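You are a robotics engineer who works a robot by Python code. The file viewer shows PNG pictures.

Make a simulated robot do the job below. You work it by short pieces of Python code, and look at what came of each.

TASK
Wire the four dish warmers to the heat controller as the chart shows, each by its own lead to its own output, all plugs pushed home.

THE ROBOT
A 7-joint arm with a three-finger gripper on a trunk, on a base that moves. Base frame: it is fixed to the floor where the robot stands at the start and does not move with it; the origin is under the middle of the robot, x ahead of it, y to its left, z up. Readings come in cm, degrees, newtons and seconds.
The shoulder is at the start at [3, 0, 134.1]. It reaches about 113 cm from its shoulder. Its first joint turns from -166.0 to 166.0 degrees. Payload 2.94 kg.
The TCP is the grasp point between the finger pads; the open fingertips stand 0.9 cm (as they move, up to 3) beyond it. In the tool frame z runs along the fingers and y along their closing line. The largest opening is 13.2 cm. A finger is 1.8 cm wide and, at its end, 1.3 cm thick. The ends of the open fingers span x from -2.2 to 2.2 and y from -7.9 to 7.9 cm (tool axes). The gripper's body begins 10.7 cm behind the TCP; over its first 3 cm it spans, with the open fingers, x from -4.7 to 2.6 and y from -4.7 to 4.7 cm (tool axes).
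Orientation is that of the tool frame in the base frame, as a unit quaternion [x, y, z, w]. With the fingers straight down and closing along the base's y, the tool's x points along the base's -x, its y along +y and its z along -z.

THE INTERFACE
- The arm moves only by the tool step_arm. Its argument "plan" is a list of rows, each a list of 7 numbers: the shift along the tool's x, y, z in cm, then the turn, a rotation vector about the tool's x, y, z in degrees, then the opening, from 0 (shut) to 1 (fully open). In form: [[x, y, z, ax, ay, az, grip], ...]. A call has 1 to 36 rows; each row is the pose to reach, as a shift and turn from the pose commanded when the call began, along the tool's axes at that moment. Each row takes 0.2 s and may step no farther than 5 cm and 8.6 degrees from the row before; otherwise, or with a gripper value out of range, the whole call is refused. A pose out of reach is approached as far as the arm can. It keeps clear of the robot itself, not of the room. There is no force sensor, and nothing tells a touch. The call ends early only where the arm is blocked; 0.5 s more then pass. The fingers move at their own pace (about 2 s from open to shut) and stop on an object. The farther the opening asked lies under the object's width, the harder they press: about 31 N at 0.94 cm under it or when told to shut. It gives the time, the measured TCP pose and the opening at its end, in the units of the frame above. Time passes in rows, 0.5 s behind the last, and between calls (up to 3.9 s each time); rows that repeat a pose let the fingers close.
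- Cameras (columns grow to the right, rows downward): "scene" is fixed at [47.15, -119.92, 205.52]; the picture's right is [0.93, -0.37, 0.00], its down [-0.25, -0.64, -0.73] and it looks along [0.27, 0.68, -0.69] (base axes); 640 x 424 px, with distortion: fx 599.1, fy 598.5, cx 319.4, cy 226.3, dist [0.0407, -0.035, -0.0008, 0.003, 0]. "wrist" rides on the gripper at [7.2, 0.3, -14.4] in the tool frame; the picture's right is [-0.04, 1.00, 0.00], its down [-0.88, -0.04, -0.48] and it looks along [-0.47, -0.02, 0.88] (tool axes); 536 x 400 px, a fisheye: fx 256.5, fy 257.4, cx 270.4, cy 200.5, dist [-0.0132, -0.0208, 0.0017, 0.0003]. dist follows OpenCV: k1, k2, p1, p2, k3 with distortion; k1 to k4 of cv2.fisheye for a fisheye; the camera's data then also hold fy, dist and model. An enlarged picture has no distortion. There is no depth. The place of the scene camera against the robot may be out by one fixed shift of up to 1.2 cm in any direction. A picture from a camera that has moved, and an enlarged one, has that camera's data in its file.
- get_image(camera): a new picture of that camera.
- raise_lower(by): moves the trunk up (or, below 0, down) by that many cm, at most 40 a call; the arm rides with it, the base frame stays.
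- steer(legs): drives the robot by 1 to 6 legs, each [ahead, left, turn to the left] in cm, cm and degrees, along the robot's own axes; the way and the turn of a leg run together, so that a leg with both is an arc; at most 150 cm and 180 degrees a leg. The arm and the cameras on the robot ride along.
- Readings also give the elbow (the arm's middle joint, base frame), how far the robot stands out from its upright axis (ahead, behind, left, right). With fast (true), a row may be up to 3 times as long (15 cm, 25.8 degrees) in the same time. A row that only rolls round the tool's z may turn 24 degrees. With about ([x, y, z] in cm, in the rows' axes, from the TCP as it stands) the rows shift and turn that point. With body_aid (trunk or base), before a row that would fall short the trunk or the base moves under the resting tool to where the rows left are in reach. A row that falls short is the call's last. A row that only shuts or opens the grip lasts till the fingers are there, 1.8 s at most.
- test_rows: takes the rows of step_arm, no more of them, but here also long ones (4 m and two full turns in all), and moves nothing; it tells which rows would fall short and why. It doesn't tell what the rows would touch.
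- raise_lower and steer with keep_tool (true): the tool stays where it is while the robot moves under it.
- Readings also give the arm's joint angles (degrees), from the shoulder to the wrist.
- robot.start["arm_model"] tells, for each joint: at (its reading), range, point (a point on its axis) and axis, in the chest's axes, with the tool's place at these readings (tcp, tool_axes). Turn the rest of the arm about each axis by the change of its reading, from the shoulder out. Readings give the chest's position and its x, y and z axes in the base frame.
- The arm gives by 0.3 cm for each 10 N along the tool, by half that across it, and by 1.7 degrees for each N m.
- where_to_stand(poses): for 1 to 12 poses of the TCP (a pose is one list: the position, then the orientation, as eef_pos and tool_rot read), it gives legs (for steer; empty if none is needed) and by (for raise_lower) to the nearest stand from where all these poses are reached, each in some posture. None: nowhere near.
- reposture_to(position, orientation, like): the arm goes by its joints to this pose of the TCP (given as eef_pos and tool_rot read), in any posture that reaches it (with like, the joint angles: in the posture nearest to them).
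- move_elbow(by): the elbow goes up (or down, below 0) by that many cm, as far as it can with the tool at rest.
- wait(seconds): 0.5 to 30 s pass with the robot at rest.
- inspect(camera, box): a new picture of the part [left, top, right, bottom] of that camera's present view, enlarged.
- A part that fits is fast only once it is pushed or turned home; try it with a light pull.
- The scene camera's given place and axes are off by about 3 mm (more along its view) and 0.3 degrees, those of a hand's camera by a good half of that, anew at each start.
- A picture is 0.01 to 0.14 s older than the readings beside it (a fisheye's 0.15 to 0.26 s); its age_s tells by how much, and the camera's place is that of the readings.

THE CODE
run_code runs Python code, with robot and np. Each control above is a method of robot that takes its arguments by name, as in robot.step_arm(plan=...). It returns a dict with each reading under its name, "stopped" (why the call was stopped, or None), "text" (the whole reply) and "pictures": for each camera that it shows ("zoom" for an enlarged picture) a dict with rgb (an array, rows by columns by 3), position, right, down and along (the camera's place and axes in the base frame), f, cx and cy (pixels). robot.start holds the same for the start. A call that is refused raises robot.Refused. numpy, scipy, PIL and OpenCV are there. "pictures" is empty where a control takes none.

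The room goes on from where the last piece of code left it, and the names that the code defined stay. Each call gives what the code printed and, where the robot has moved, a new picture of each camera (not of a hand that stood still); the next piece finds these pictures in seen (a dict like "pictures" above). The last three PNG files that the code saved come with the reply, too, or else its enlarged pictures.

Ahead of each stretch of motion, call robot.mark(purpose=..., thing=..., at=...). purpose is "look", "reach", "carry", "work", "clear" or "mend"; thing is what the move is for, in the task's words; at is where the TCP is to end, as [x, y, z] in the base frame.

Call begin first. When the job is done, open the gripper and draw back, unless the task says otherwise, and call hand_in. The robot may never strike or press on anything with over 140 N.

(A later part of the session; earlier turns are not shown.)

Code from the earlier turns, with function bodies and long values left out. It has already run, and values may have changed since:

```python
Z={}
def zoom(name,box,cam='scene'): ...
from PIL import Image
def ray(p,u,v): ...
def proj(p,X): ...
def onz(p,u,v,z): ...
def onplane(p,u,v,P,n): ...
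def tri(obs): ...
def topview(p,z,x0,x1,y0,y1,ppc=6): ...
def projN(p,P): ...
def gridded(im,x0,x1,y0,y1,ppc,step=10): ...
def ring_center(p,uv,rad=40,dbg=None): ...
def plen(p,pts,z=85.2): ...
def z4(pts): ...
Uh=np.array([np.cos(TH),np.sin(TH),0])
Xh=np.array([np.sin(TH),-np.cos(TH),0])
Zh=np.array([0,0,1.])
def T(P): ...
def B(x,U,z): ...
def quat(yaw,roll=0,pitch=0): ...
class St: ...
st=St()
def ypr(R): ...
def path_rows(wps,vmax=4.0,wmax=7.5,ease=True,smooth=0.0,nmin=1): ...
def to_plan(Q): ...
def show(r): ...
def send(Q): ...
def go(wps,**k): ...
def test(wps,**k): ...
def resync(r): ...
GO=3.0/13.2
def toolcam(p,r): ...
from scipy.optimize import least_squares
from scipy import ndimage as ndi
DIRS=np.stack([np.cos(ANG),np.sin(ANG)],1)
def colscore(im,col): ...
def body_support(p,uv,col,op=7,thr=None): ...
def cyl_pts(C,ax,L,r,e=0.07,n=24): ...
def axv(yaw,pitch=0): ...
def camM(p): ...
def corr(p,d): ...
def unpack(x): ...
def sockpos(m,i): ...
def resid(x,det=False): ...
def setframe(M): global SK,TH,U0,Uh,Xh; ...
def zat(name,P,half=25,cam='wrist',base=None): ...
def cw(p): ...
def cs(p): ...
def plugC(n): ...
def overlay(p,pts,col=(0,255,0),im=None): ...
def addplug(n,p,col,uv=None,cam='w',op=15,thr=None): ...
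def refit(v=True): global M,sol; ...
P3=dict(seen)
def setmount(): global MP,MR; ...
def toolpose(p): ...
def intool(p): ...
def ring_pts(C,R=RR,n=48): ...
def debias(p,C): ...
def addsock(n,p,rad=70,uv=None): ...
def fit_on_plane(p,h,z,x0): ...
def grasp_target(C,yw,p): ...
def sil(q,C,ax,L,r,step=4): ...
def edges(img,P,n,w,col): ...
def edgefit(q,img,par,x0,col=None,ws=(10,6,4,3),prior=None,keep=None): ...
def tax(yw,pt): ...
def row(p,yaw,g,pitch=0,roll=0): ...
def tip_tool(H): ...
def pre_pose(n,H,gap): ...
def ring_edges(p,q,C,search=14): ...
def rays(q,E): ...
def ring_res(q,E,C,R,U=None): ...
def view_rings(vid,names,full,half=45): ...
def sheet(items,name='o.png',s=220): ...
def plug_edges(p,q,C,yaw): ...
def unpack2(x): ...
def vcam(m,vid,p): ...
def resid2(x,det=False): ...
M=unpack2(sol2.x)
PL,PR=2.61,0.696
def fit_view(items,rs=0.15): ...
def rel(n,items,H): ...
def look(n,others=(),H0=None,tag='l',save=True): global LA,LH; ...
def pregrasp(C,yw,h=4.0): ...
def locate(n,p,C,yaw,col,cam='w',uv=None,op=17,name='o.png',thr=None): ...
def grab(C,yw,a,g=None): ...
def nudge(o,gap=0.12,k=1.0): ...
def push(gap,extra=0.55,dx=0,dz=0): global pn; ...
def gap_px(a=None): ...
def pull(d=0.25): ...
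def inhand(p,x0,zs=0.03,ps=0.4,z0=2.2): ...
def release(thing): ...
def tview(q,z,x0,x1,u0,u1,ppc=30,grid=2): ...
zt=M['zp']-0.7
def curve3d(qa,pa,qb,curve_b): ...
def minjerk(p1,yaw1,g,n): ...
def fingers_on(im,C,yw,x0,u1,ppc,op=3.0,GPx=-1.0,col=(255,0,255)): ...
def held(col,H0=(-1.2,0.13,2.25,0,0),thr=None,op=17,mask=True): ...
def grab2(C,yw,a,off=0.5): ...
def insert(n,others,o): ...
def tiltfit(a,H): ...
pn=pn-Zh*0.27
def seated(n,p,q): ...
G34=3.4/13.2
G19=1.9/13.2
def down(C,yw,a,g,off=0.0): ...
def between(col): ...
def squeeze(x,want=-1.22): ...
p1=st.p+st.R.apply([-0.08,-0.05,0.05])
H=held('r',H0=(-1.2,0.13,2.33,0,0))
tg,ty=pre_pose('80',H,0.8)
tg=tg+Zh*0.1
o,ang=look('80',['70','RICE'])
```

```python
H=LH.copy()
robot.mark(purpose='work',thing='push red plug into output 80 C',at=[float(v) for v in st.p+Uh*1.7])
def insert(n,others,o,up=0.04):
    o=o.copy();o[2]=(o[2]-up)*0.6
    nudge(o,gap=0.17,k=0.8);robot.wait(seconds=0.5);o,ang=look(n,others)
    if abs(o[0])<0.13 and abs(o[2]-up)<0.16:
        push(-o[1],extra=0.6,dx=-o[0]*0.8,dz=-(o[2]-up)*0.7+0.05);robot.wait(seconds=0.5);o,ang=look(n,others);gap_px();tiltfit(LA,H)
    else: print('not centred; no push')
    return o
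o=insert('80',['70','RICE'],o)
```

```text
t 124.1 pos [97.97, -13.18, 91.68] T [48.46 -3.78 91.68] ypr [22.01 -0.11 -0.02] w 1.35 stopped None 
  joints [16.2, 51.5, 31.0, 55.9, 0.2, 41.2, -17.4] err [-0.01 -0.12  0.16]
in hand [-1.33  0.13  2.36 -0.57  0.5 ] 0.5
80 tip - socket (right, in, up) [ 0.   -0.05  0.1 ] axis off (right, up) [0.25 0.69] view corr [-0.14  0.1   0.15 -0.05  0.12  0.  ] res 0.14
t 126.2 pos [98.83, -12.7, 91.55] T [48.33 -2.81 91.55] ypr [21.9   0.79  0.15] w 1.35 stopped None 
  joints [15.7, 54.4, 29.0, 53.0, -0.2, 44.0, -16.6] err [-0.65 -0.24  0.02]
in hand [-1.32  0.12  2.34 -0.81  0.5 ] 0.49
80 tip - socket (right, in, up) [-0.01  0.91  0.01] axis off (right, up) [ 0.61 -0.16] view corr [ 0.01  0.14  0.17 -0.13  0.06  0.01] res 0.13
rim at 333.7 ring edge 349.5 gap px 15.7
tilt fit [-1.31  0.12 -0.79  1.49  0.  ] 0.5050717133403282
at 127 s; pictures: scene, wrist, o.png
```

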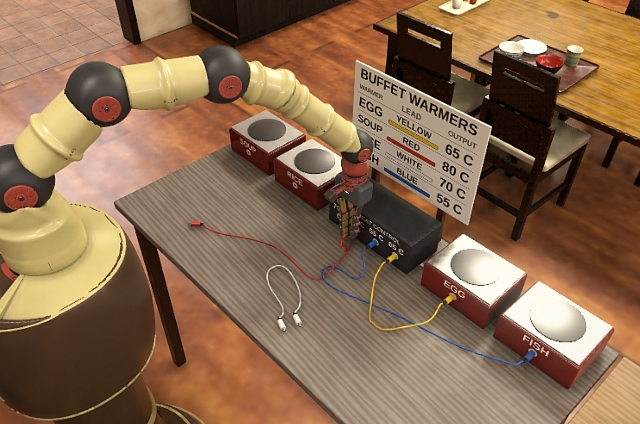

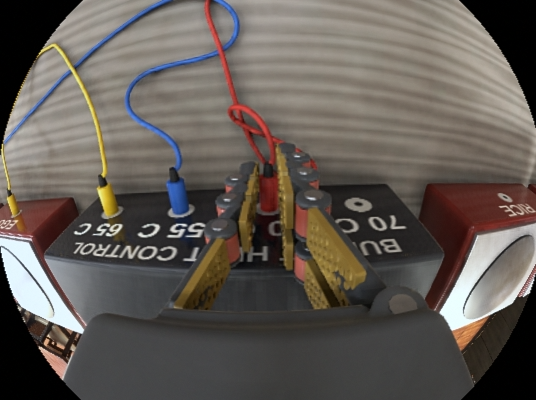

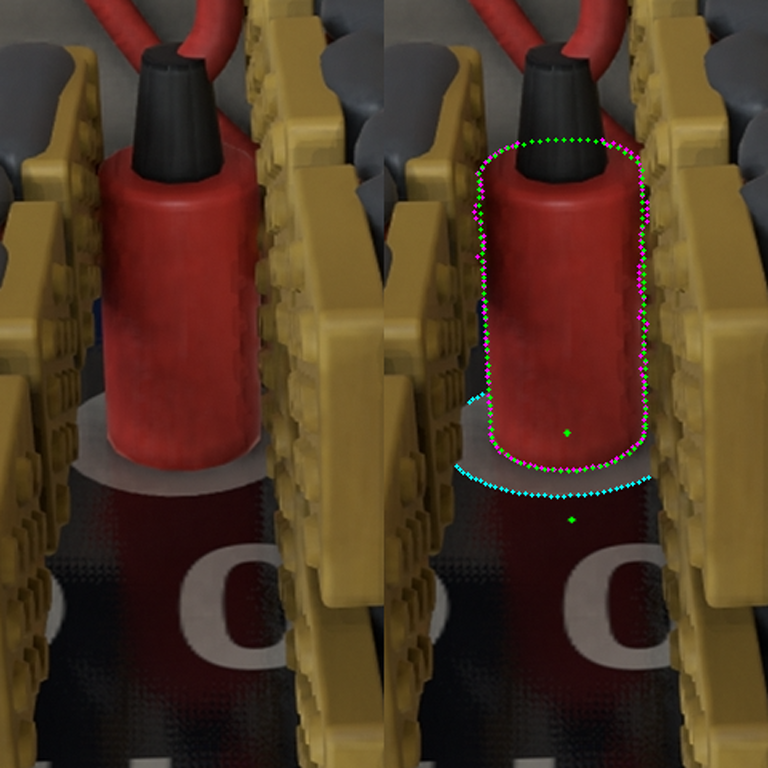

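```python
r=pull(0.27);robot.wait(seconds=0.5);o,ang=look('80',['70','RICE']);gp=gap_px()
b=zat('r2',B(12,-29.5,85.6),53,'scene',cs(P3['scene']));CR2,ywR2=locate('R2',b,onz(cs(P3['scene']),196,224,M['zp']),150,'r',cam='s',op=13,name='o2.png')
if gp<20:
    release('red plug in output 80 C')
    tg=pregrasp(CR2,ywR2,4.5)
    robot.mark(purpose='reach',thing='other red plug',at=[float(v) for v in tg-Zh*4.5])
    r=go([(pn+Zh*3.4-Uh*0.5,(24,0,0),GO),(B(36,-14,97),(70,0,0),G34),(tg,(ywR2,0,0),G34)],vmax=4,wmax=8);robot.wait(seconds=0.5)
    a=zoom('pg',[210,110,320,220],'wrist');CR2,ywR2=locate('R2',a,CR2,ywR2,'r',name='o2.png')
    im=tview(cw(a),zt+0.4,6,20,-35,-24,ppc=40);fingers_on(im,CR2,ywR2,6,-24,40,op=3.4,GPx=-1.05);Image.fromarray(im).save('o3.png')
```

```text
t 127.3 pos [98.81, -12.71, 91.52] T [48.33 -2.83 91.52] ypr [21.9   0.11  0.02] w 1.35 stopped None 
  joints [15.9, 53.2, 29.8, 54.2, 0.1, 42.5, -17.0] err [ 0.14  0.08 -0.01]
in hand [-1.32  0.12  2.35 -0.76  0.5 ] 0.5
80 tip - socket (right, in, up) [-0.01  0.92  0.01] axis off (right, up) [0.52 0.68] view corr [-0.01  0.09  0.11 -0.09  0.13 -0.03] res 0.14
rim at 333.9 ring edge 350.7 gap px 16.8
R2 [60.58 10.44 85.64] [ 12.69 -29.79  85.64] yaw 156.0 res 0.57 mask fit [ 60.54  10.36 156.03]
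t 129.2 pos [98.82, -12.57, 91.61] T [48.21 -2.77 91.61] ypr [21.9  -0.02  0.11] w 3.04 stopped None 
  joints [15.9, 53.1, 29.8, 54.2, 0.3, 42.5, -17.1] err [-0.1   0.12  0.08]
t 134.1 pos [61.35, 10.08, 92.63] T [ 13.31 -29.21  92.63] ypr [156.1    0.02   0.11] w 3.39 stopped None 
  joints [-19.0, 20.2, 51.0, 93.8, 0.2, 14.9, -116.4] err [-0.25 -0.07  0.07]
R2 [60.54 10.3  85.64] [ 12.8  -29.88  85.64] yaw 157.5 res 0.28 mask fit [ 60.53  10.3  157.26]
  in tool [-1.04  0.3   7.13] free depth [-0.97  0.3   6.96] tool [61.62 10.17 92.76] [156.01  -0.06   0.16]
at 135 s; pictures: scene, wrist, o.png, o2.png, o3.png
```

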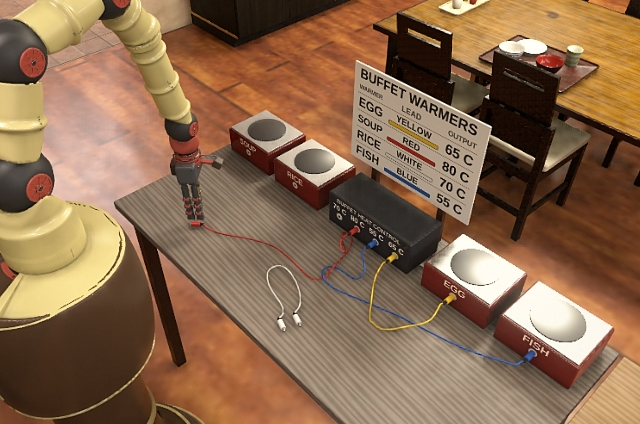

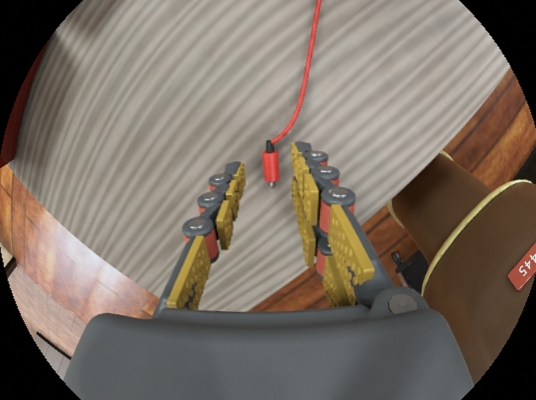

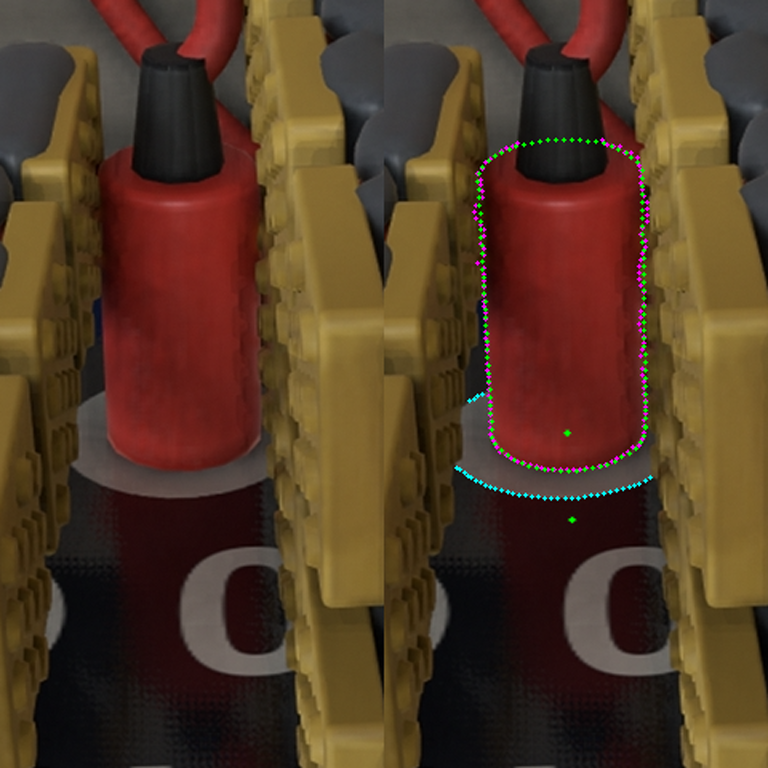

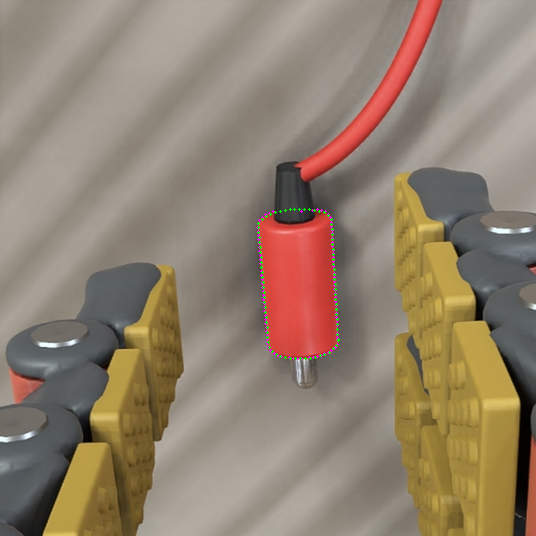

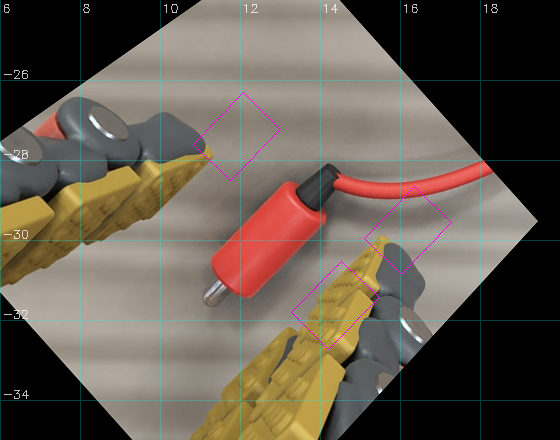

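```python
GP=np.array([-1.05,0.15,2.48]);G42=4.3/13.2
r=down(CR2,ywR2,a,G42);x=between('r')
```

```text
t 137.2 pos [61.58, 10.04, 87.93] T [ 13.43 -29.01  87.93] ypr [157.51  -0.18   0.27] w 1.9 stopped None 
  joints [-18.8, 26.2, 52.5, 89.7, 0.7, 11.7, -118.6] err [0.03 0.01 0.02]
between [-1.15  0.14  2.36 11.82] 0.5 [-1.24  0.16 11.82]
at 138 s; pictures: scene, wrist, o3.png
```

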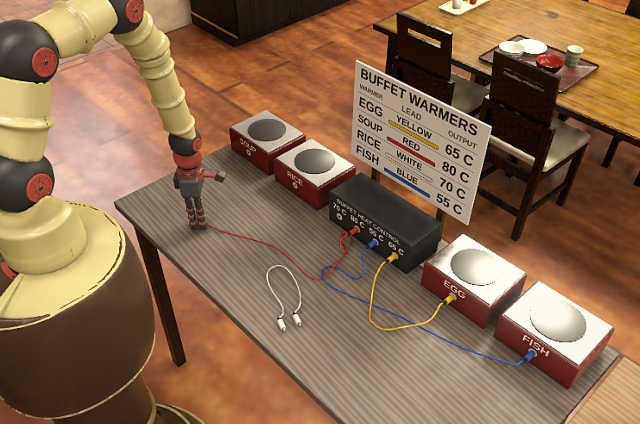

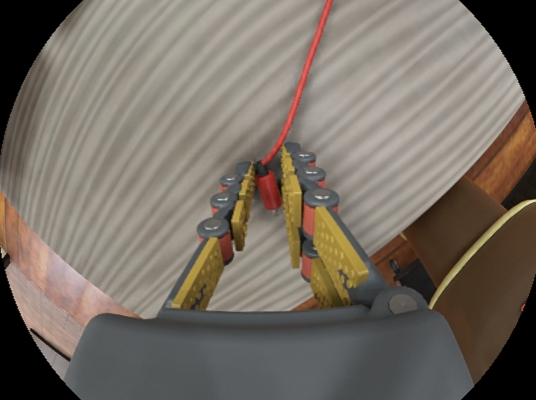

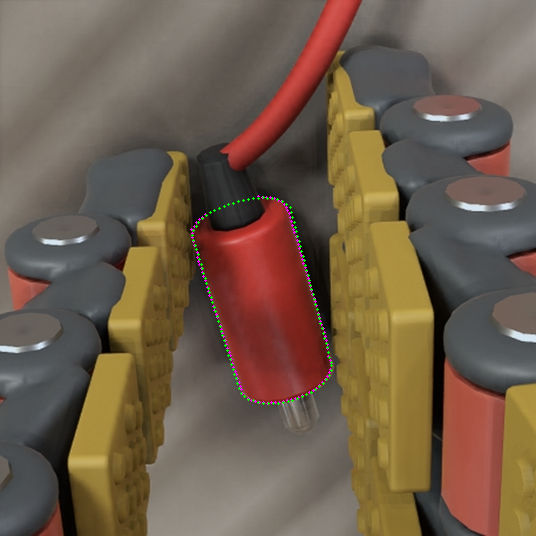

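```python
r=send(np.array([row(st.p,st.yaw,0)]));H=held('r',H0=(-1.2,0.13,2.33,0,0))
```

```text
t 138.7 pos [61.59, 10.05, 87.96] T [ 13.43 -29.    87.96] ypr [157.51  -0.18   0.27] w 1.35 stopped None 
  joints [-18.9, 26.2, 52.4, 89.6, 0.5, 11.9, -118.3] err [0.04 0.02 0.05]
held [-1.41  0.14  2.28 -0.48] 0.51 (np.float64(6.454345259635501), np.float64(-1.4500000000000015))
at 139 s; pictures: scene, wrist, o.png
```

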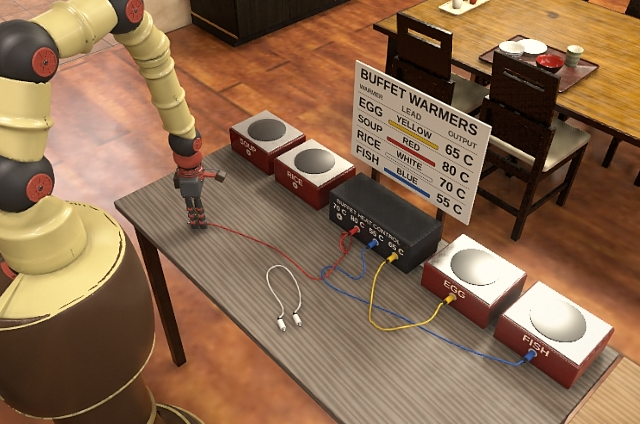

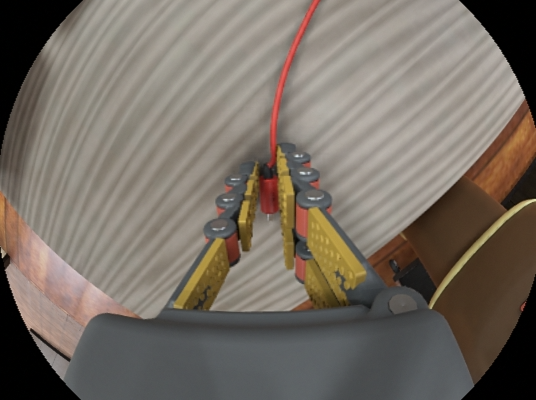

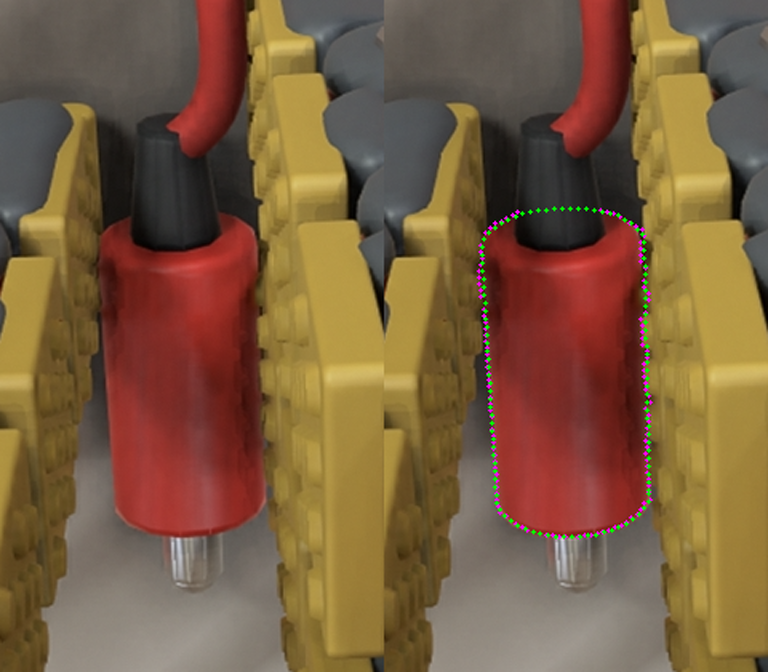

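```python
r=robot.wait(seconds=0.5);show(r);H=held('r',H0=(-1.2,0.13,2.33,0,0));x,im=tiltfit(Z['h'],np.r_[H[:2],2.35,H[3:]])
```

```text
t 139.2 pos [61.6, 10.06, 87.96] T [ 13.42 -28.99  87.96] ypr [157.51  -0.18   0.27] w 1.35 stopped None 
  joints [-18.9, 26.2, 52.4, 89.6, 0.5, 11.9, -118.3] err [0.05 0.03 0.05]
held [-1.42  0.14  2.3  -0.49] 0.6 (np.float64(6.410254120083109), np.float64(-1.4500000000000015))
tilt fit [-1.43  0.14 -0.35  2.12 -0.  ] 0.49689162149081767
at 139 s; pictures: scene, wrist, o.png
```

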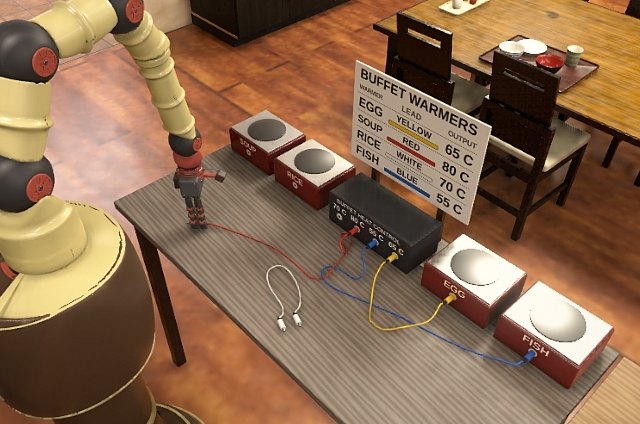

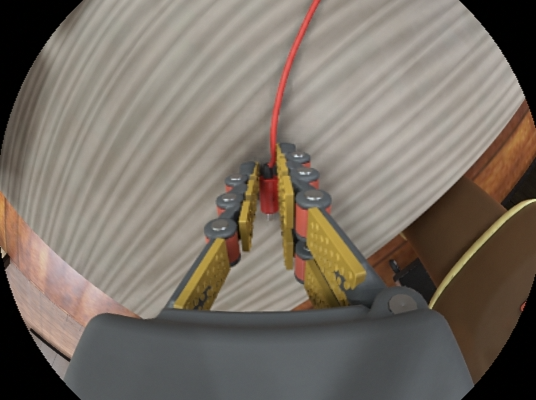

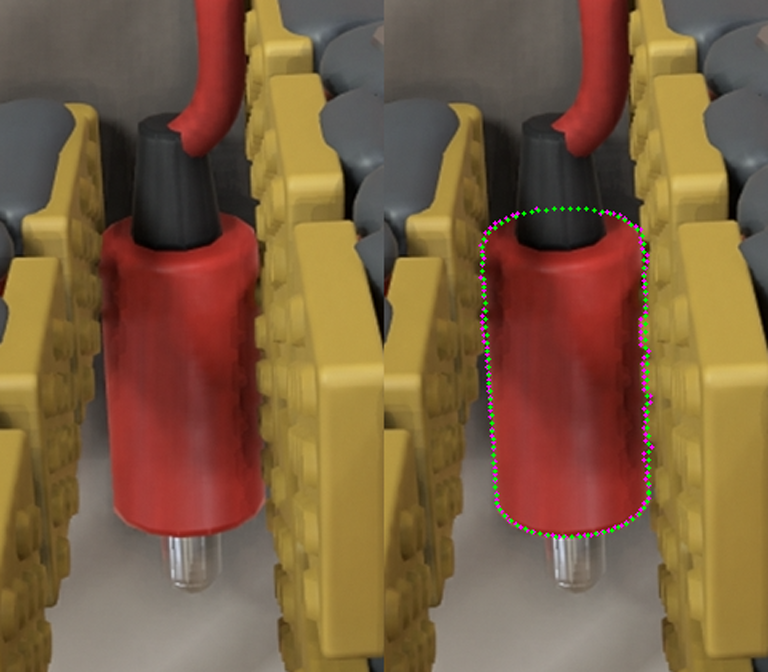

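```python
H=np.array([x[0],x[1],2.32,x[2],2.2])
def inhand(p,x0,zs=0.03,ps=0.4,z0=2.2):
    pt=x0[4];x,e,im=edgefit(intool(p),p['rgb'],lambda x:(x[:3],tax(x[3],pt),PL,PR),np.array(x0[:4],float),ws=(10,6,4,3),prior=lambda x:np.array([(x[2]-z0)/zs]));return np.r_[x,pt],e,im
tg,ty=pre_pose('SOUP',H,0.9);tg=tg+Zh*0.05
robot.mark(purpose='carry',thing='red lead plug to SOUP warmer',at=[float(v) for v in tg])
r=go([(B(12.5,-27,91),(146,0,0),0),(B(5,-16.5,92.5),(85,0,0),0),(B(0.6,-8,92),(32,0,0),0),(tg,(ty,0,0),0)],vmax=3.0);robot.wait(seconds=0.5)
o,ang=look('SOUP',['RICE'])
```

```text
t 143.7 pos [79.15, 31.57, 91.6] T [-0.08 -4.73 91.6 ] ypr [21.79 -0.04  0.23] w 1.35 stopped None 
  joints [-23.0, 53.9, 28.9, 54.0, 0.3, 42.8, 21.9] err [-0.19 -0.06  0.2 ]
in hand [-1.43  0.14  2.31 -0.34  2.2 ] 0.62
SOUP tip - socket (right, in, up) [ 0.09 -0.9   0.15] axis off (right, up) [0.05 2.17] view corr [-0.17  0.07  0.22  0.06  0.07 -0.05] res 0.1
at 144 s; pictures: scene, wrist, o.png
```

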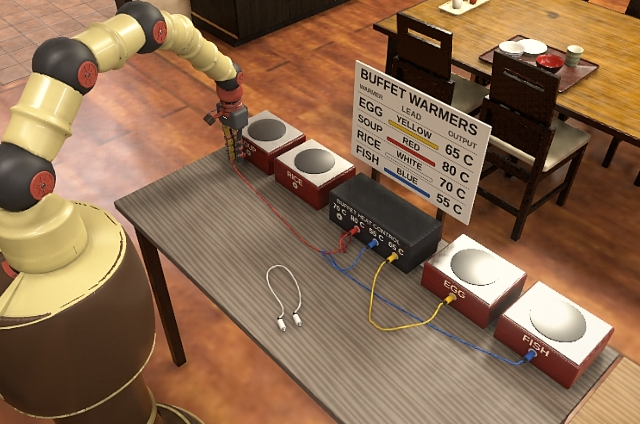

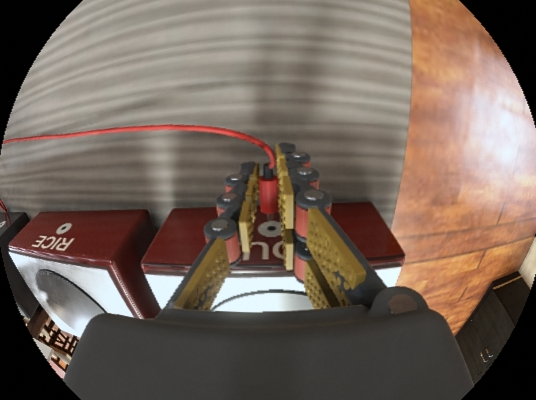

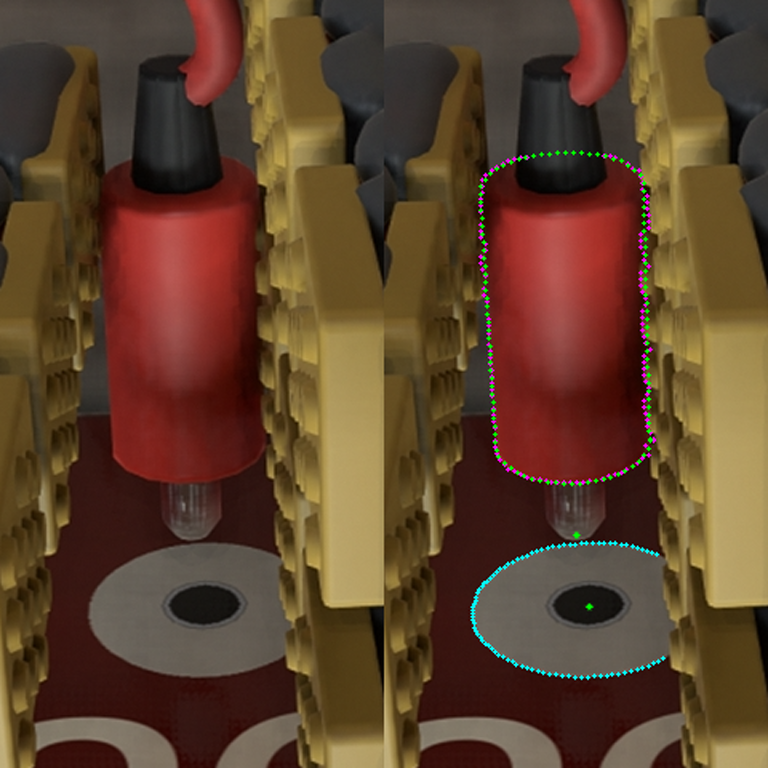

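```python
st.pitch=0.0
def row(p,yaw,g,pitch=None,roll=0): return np.r_[p,yaw,st.pitch if pitch is None else pitch,roll,g]
H=LH.copy();H[4]=3.5;H[2]=2.3
robot.mark(purpose='work',thing='push red plug into SOUP warmer',at=[float(v) for v in st.p+Uh*1.9])
p1=st.p-Xh*0.07-Zh*0.03+Uh*0.75;st.pitch=2.0
r=send(np.array([row((st.p+p1)/2,st.yaw,0,1.3),row(p1,st.yaw,0)]));robot.wait(seconds=0.5);o,ang=look('SOUP',['RICE'])
zoom('t',[290,205,396,290]);Image.fromarray(Z['t']['rgb']).save('o2.png')
```

```text
t 144.9 pos [79.77, 31.85, 91.64] T [-0.11 -4.05 91.64] ypr [21.9   1.98  0.03] w 1.35 stopped None 
  joints [-22.6, 56.6, 26.8, 51.2, 1.1, 46.8, 20.8] err [-0.25 -0.12  0.27]
in hand [-1.42  0.15  2.29 -0.32  3.5 ] 0.45
SOUP tip - socket (right, in, up) [ 0.01 -0.28  0.15] axis off (right, up) [-0.05  1.51] view corr [-0.09  0.19 -0.01  0.04  0.08 -0.04] res 0.1
at 145 s; pictures: scene, wrist, o.png, o2.png
```

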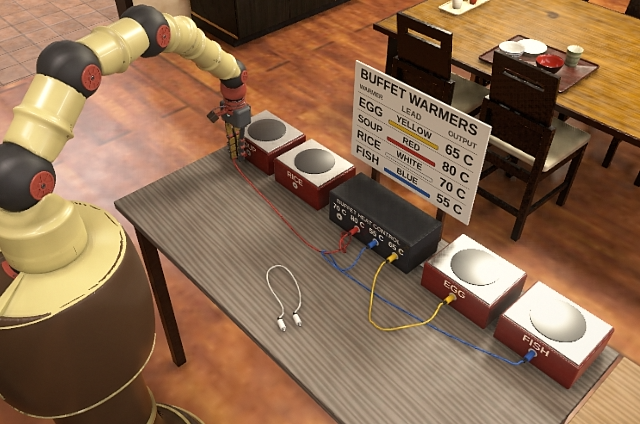

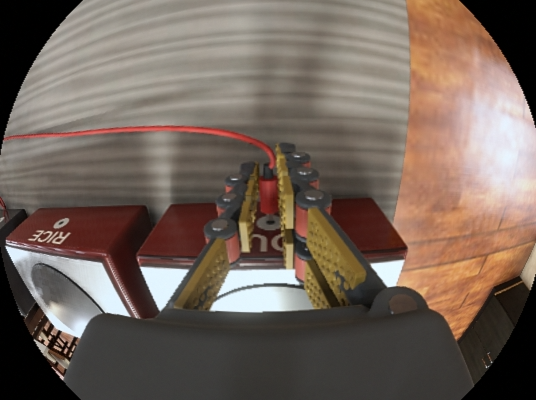

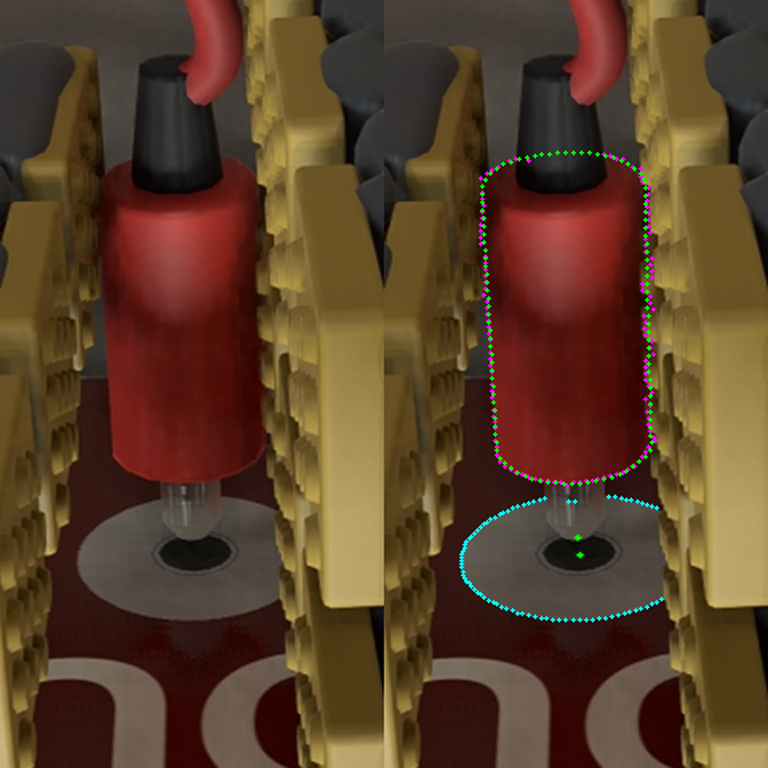

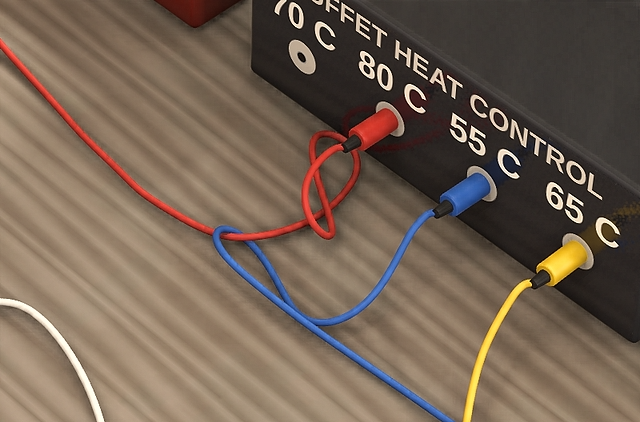

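```python
r=push(0.26,extra=0.6,dx=0,dz=-0.07);robot.wait(seconds=0.5);o,ang=look('SOUP',['RICE']);gap_px();x,im=tiltfit(LA,H)
```

```text
t 146.9 pos [80.93, 32.37, 91.27] T [-0.16 -2.78 91.27] ypr [21.92  2.92 -0.02] w 1.35 stopped None 
  joints [-22.1, 60.7, 24.2, 47.3, 1.3, 50.3, 20.1] err [-0.78 -0.27 -0.03]
in hand [-1.35  0.14  2.14 -1.75  3.5 ] 0.66
SOUP tip - socket (right, in, up) [ 0.02  0.85 -0.03] axis off (right, up) [1.3  0.63] view corr [-0.15  0.09  0.08  0.   -0.01 -0.01] res 0.09
rim at 342.7 ring edge 365.2 gap px 22.5
tilt fit [-1.34  0.14 -0.91 11.23  0.  ] 0.46748309994706005
at 147 s; pictures: scene, wrist, o.png
```

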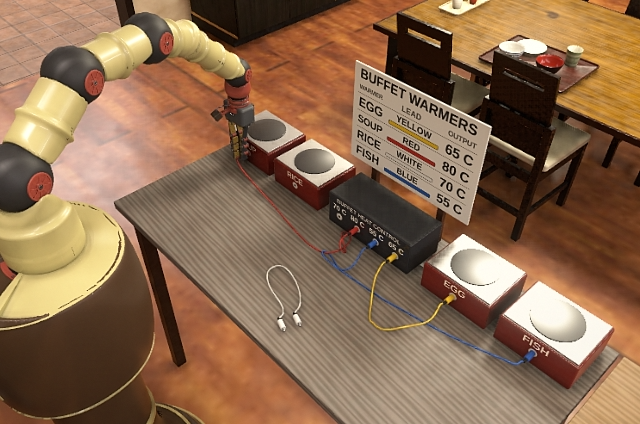

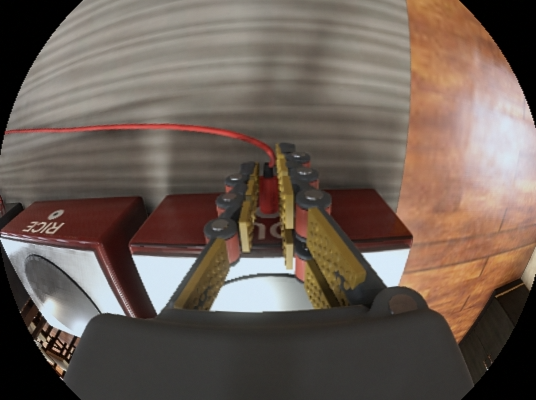

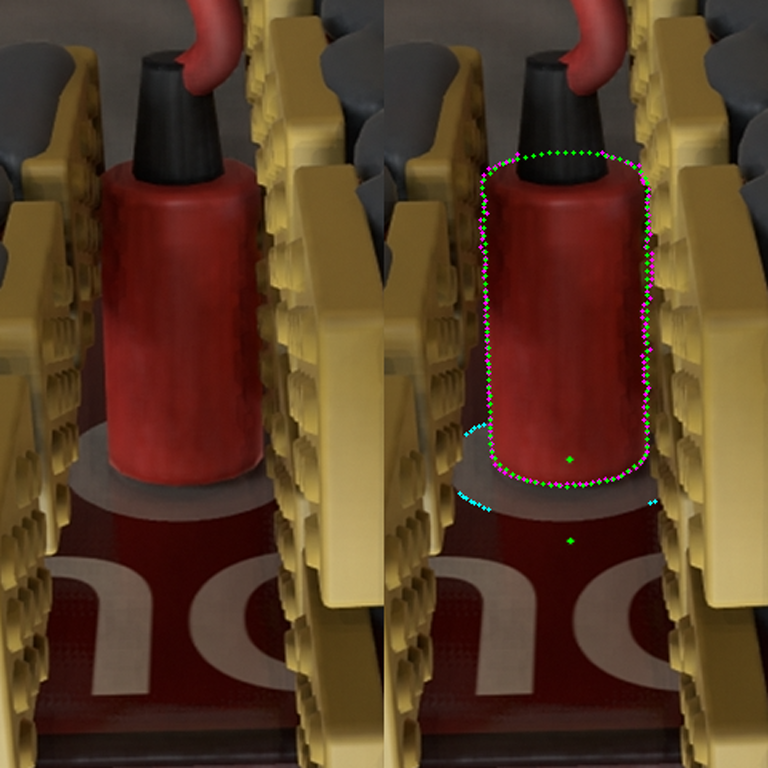

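```python
pn=pn+Zh*0.12
r=pull(0.3);robot.wait(seconds=0.5);o,ang=look('SOUP',['RICE']);gap_px();x,im=tiltfit(LA,H)
```

```text
t 148.1 pos [80.9, 32.35, 91.27] T [-0.16 -2.82 91.27] ypr [21.9   2.18  0.19] w 1.35 stopped None 
  joints [-22.3, 58.7, 25.4, 49.2, 1.2, 48.2, 20.3] err [ 0.03  0.04 -0.15]
in hand [-1.35  0.15  2.16 -1.89  3.5 ] 0.7
SOUP tip - socket (right, in, up) [0.03 0.86 0.01] axis off (right, up) [1.53 1.48] view corr [ 0.01  0.25  0.27  0.01  0.01 -0.1 ] res 0.08
rim at 342.1 ring edge 364.3 gap px 22.2
tilt fit [-1.36  0.15 -1.18  8.34  0.  ] 0.4723534901216908
at 149 s; pictures: scene, wrist, o.png
```

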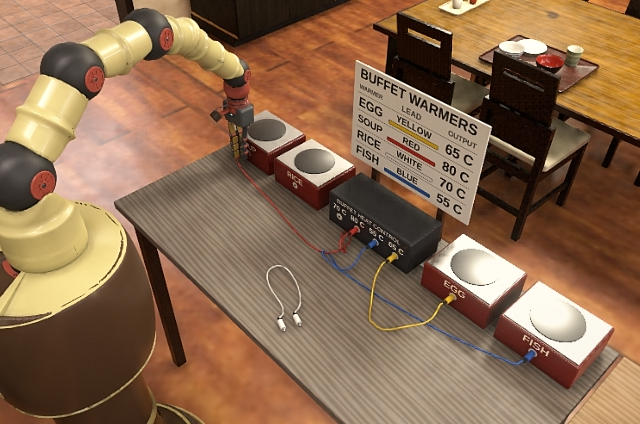

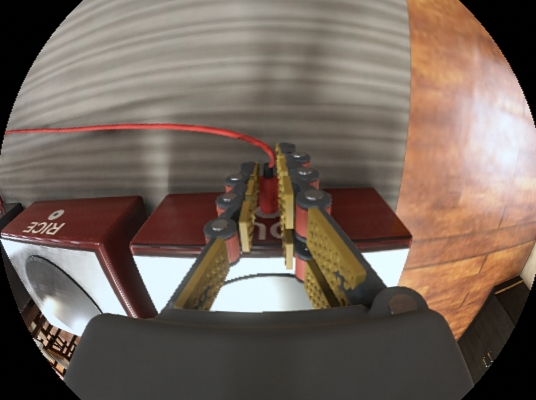

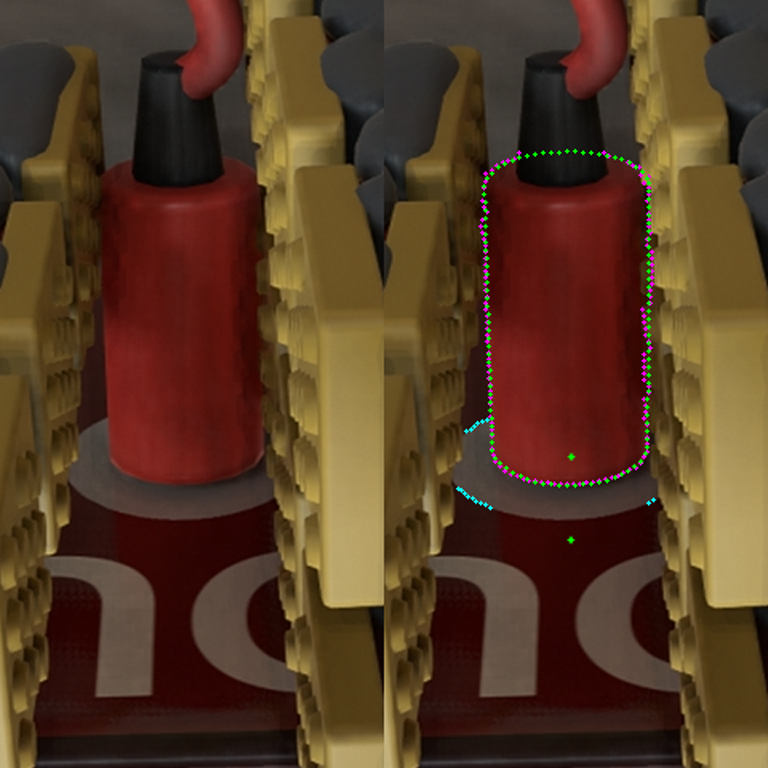

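```python
pn=pn+Zh*0.35
r=send(np.array([row(pn-Uh*0.1,st.yaw,0),row(pn-Uh*0.05,st.yaw,0),row(pn+Uh*0.25,st.yaw,0),row(pn+Uh*0.5,st.yaw,0)]));robot.wait(seconds=0.5)
o,ang=look('SOUP',['RICE']);gap_px();x,im=tiltfit(LA,H)
```

```text
t 149.9 pos [80.93, 32.25, 91.57] T [-0.05 -2.82 91.57] ypr [22.04  2.9   0.1 ] w 1.35 stopped None 
  joints [-22.1, 60.0, 24.4, 47.9, 1.4, 50.2, 20.0] err [-0.68 -0.35 -0.2 ]
in hand [-1.44  0.13  2.4  -0.26  3.5 ] 0.5
SOUP tip - socket (right, in, up) [-0.02  0.92  0.08] axis off (right, up) [-0.3   0.65] view corr [-0.09  0.17  0.16 -0.01 -0.02 -0.07] res 0.09
rim at 338.7 ring edge 352.2 gap px 13.5
tilt fit [-1.39  0.13 -0.5  -0.18  0.  ] 0.5592419997319453
at 150 s; pictures: scene, wrist, o.png
```

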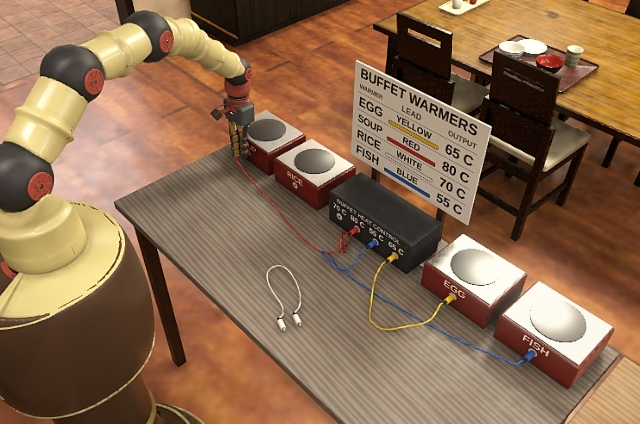

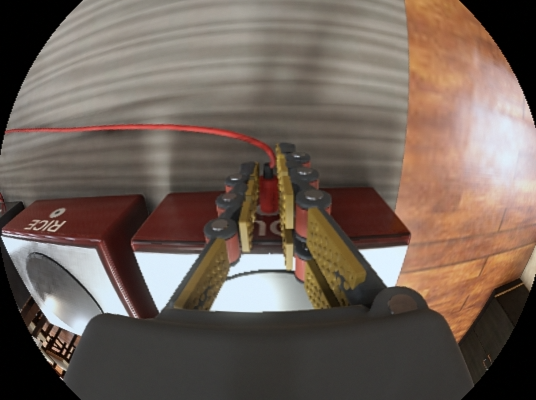

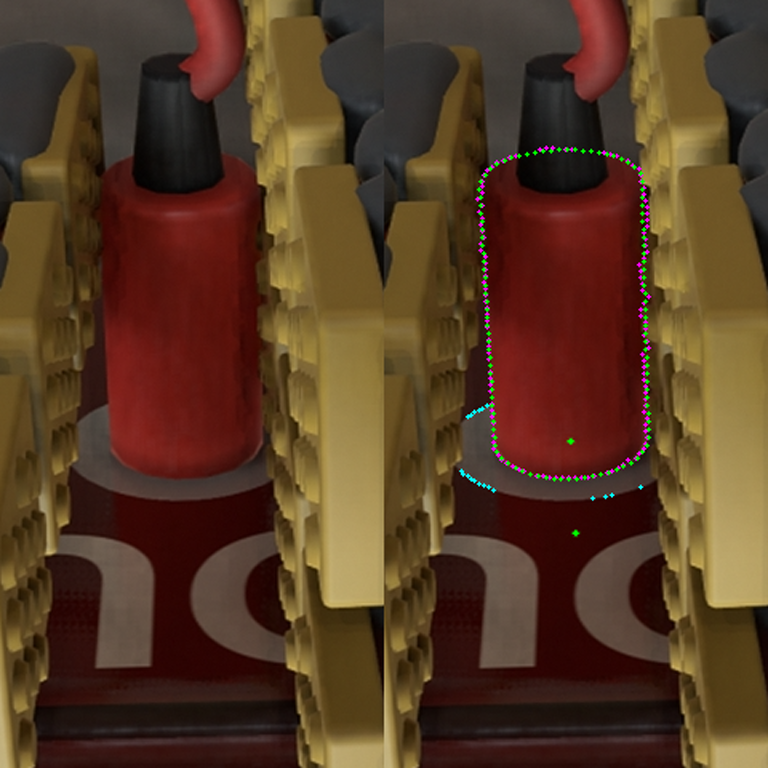

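```python
pn=pn-Zh*0.3
r=pull(0.25);robot.wait(seconds=0.5);o,ang=look('SOUP',['RICE']);gp=gap_px()
CW2=plugC('W2');ywW2=-89.0
if gp<20:
    release('red plug in SOUP warmer');st.pitch=0.0
    tg=pregrasp(CW2,ywW2,4.5)
    robot.mark(purpose='reach',thing='white lead plug',at=[float(v) for v in tg-Zh*4.5])
    r=go([(pn+Zh*3.4-Uh*0.7,(20,1,0),GO),(B(12,-12,97),(-3,0,0),GO),(B(46,-28,96),(-72,0,0),GO),(tg,(ywW2,0,0),GO)],vmax=4.3,wmax=8);robot.wait(seconds=0.5)
    a=zoom('pg',[210,110,320,220],'wrist');CW2,ywW2=locate('W2',a,CW2,ywW2,'w',name='o2.png',op=25)
    im=tview(cw(a),zt+0.4,51,65,-37,-26,ppc=40);fingers_on(im,CW2,ywW2,51,-26,40,op=3.0,GPx=-1.05);Image.fromarray(im).save('o3.png')
```

```text
t 151.1 pos [80.83, 32.43, 91.61] T [-0.26 -2.85 91.61] ypr [21.9   2.07  0.17] w 1.35 stopped None 
  joints [-22.3, 58.8, 25.3, 49.0, 1.1, 48.4, 20.5] err [-0.09  0.1   0.14]
in hand [-1.41  0.14  2.35 -1.29  3.5 ] 0.43
SOUP tip - socket (right, in, up) [0.02 0.93 0.08] axis off (right, up) [1.03 1.59] view corr [-0.08  0.26  0.17 -0.   -0.01 -0.08] res 0.07
rim at 339.1 ring edge 353.9 gap px 14.8
t 152.6 pos [81.01, 32.49, 91.55] T [-0.25 -2.66 91.55] ypr [21.79  2.   -0.08] w 3.05 stopped None 
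  joints [-22.3, 59.0, 25.0, 48.7, 0.9, 48.7, 20.8] err [-0.14  0.07  0.08]
t 157.2 pos [75.61, -31.63, 92.73] T [ 57.34 -31.38  92.73] ypr [-88.54   0.    -0.16] w 3.05 stopped None 
  joints [35.3, 25.5, 46.8, 87.8, 0.0, 19.8, 74.2] err [-0.19 -0.1   0.11]
W2 [ 76.06 -32.76  85.64] [ 58.55 -31.37  85.64] yaw -89.9 res 0.54 mask fit [ 76.11 -32.79 -90.08]
  in tool [-1.23  0.33  7.13] free depth [-1.38  0.33  7.51] tool [ 75.73 -31.52  92.77] [-88.69  -0.09  -0.18]
at 158 s; pictures: scene, wrist, o.png, o2.png, o3.png
```

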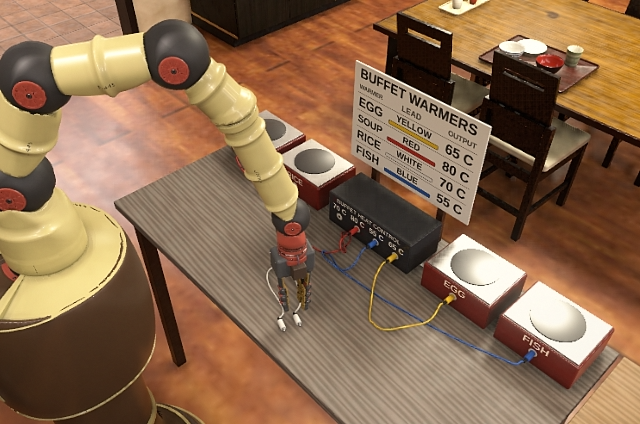

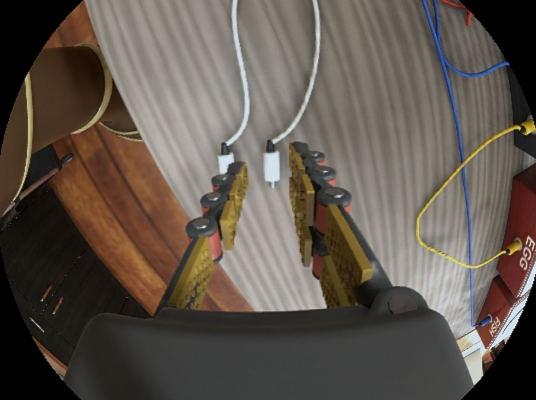

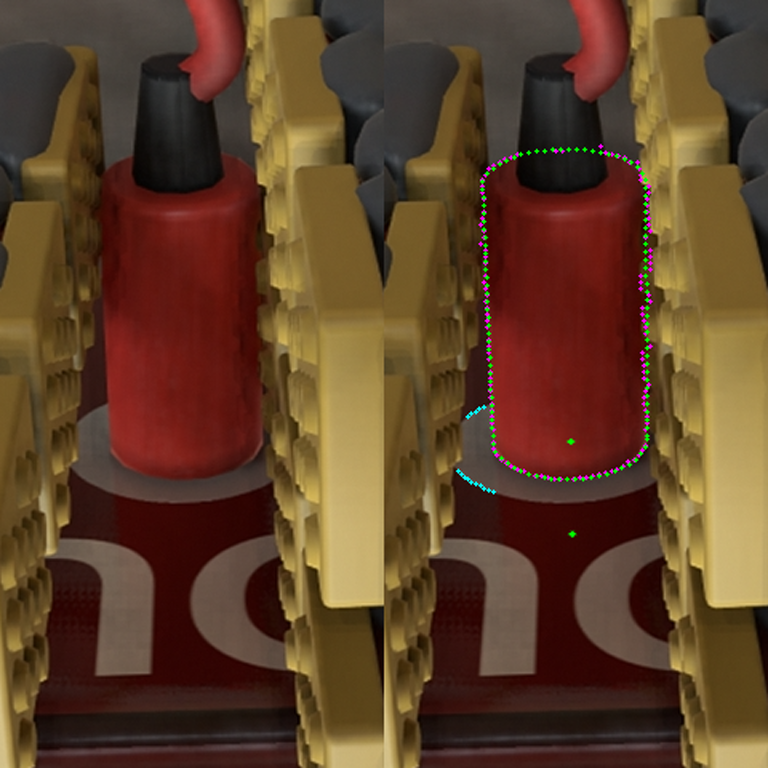

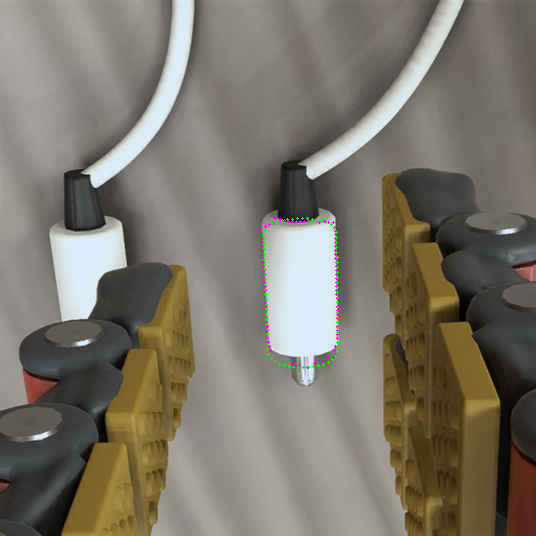

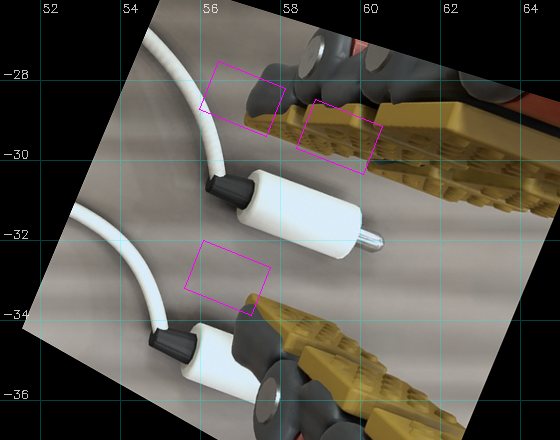

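```python
CW2,ywW2=locate('W2',a,CW2,ywW2,'w',name='o2.png',op=35,thr=0.72)
GP=np.array([-0.95,0.15,2.48])
def between(col,**k):
    a=zoom('h',[220,135,320,235],'wrist');q=intool(a)
    h,mm=body_support(a,proj(q,np.array([-1.2,0.15,2.35])),col,**k)
    f=lambda x:(projN(q,cyl_pts(np.array([x[0],x[1],2.35]),tax(x[2],0),PL,PR))@DIRS.T).max(0)-h
    x0=least_squares(f,[-1.2,0.15,0],loss='soft_l1',f_scale=2).x
    x,e,im=edgefit(q,a['rgb'],lambda x:(x[:3],tax(x[3],0),PL,PR),[x0[0],x0[1],2.35,x0[2]],ws=(8,5,3),prior=lambda x:np.array([(x[2]-2.35)/0.1]))
    print('between',x,round(e,2),x0);Image.fromarray(im).save('o3.png');return x
tp,tR=toolpose(a)
if abs(tR.inv().apply(CW2-tp)[0]+1.05)<0.12:
    r=down(CW2,ywW2,a,3.7/13.2,off=0.4);x=between('w',op=45)
```

```text
W2 [ 76.06 -32.82  85.64] [ 58.61 -31.4   85.64] yaw -90.0 res 0.77 mask fit [ 76.1  -32.83 -90.08]
  in tool [-1.29  0.33  7.13] free depth [-1.28  0.33  7.21] tool [ 75.73 -31.52  92.77] [-88.69  -0.09  -0.18]
at 158 s; pictures: o2.png
```

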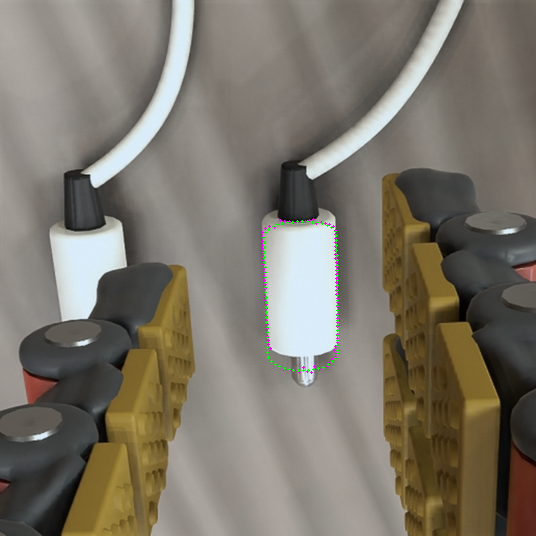

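```python
def axial(q,img,C,ax):
    g=ndi.gaussian_filter(img.astype(float),(0.8,0.8,0));sm=lambda X:np.stack([ndi.map_coordinates(g[...,c],[X[:,1],X[:,0]],order=1) for c in range(3)],1)
    d2=proj(q,C+ax*0.1)-proj(q,C);d2/=np.linalg.norm(d2);best=None
    for t in np.arange(-0.7,0.7,0.02):
        P,n=sil(q,C+ax*t,ax,PL,PR,step=2);k=n@d2>0.6;s=np.sqrt(np.linalg.norm(sm(P[k]-2*n[k])-sm(P[k]+2*n[k]),axis=1)).mean()
        k=n@d2<-0.6;s+=0.5*np.sqrt(np.linalg.norm(sm(P[k]-2*n[k])-sm(P[k]+2*n[k]),axis=1)).mean()
        if best is None or s>best[0]: best=(s,t)
    return C+ax*best[1]
def relocate(a,C,yw,name='o2.png'):
    q=cw(a);C=axial(q,a['rgb'],C,axv(yw))
    x,e,im=edgefit(q,a['rgb'],lambda x:(np.array([x[0],x[1],M['zp']]),axv(x[2]),PL,PR),[C[0],C[1],yw],ws=(5,4,3));Image.fromarray(im).save(name)
    C=np.array([x[0],x[1],M['zp']]);tp,tR=toolpose(a);xx,_,_=edgefit(q,a['rgb'],lambda y:(y[:3],axv(y[3]),PL,PR),np.r_[C,x[2]],ws=(4,3))
    print(T(C),x[2],round(e,2),'in tool',tR.inv().apply(C-tp),'free',tR.inv().apply(xx[:3]-tp));return C,x[2]
def between(col,**k):
    a=zoom('h',[220,135,320,235],'wrist');q=intool(a)
    h,mm=body_support(a,proj(q,np.array([-1.2,0.15,2.35])),col,**k)
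    f=lambda x:(projN(q,cyl_pts(np.array([x[0],x[1],2.35]),tax(x[2],0),PL,PR))@DIRS.T).max(0)-h
    x0=least_squares(f,[-1.2,0.15,0],loss='soft_l1',f_scale=2).x;C=axial(q,a['rgb'],np.array([x0[0],x0[1],2.35]),tax(x0[2],0))
    x,e,im=edgefit(q,a['rgb'],lambda x:(x[:3],tax(x[3],0),PL,PR),[*C,x0[2]],ws=(8,5,3),prior=lambda x:np.array([(x[2]-2.35)/0.1]))
    print('between',x,round(e,2),x0);Image.fromarray(im).save('o3.png');return x
CW2,ywW2=relocate(a,CW2,ywW2)
```

```text
[ 58.33 -31.29  85.64] -89.45617375396466 0.39 in tool [-1.    0.33  7.13] free [-0.99  0.34  7.1 ]
at 158 s; pictures: o2.png
```

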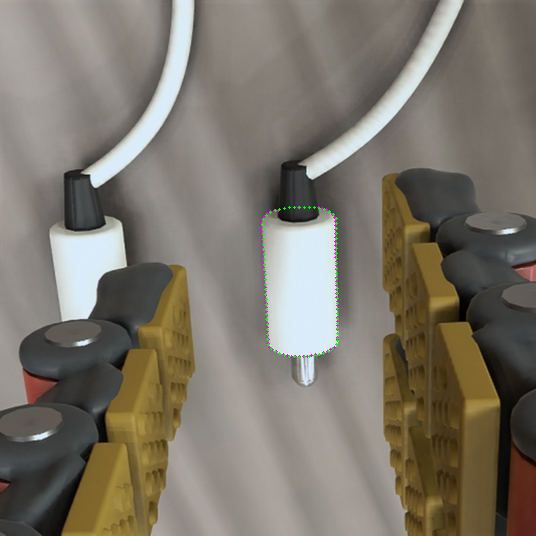

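```python
GP=np.array([-1.0,0.15,2.45])
r=down(CW2,ywW2,a,3.7/13.2,off=0.4);x=between('w',op=25)
```

```text
t 160.1 pos [75.93, -31.77, 88.18] T [ 57.59 -31.13  88.18] ypr [-89.68   0.08  -0.24] w 1.95 stopped None 
  joints [35.4, 31.5, 47.7, 83.6, 0.2, 17.1, 75.0] err [-0.05 -0.24  0.24]
between [-0.82  0.05  2.41  6.53] 1.09 [-1.37 -0.01  6.35]
at 161 s; pictures: scene, wrist, o3.png
```

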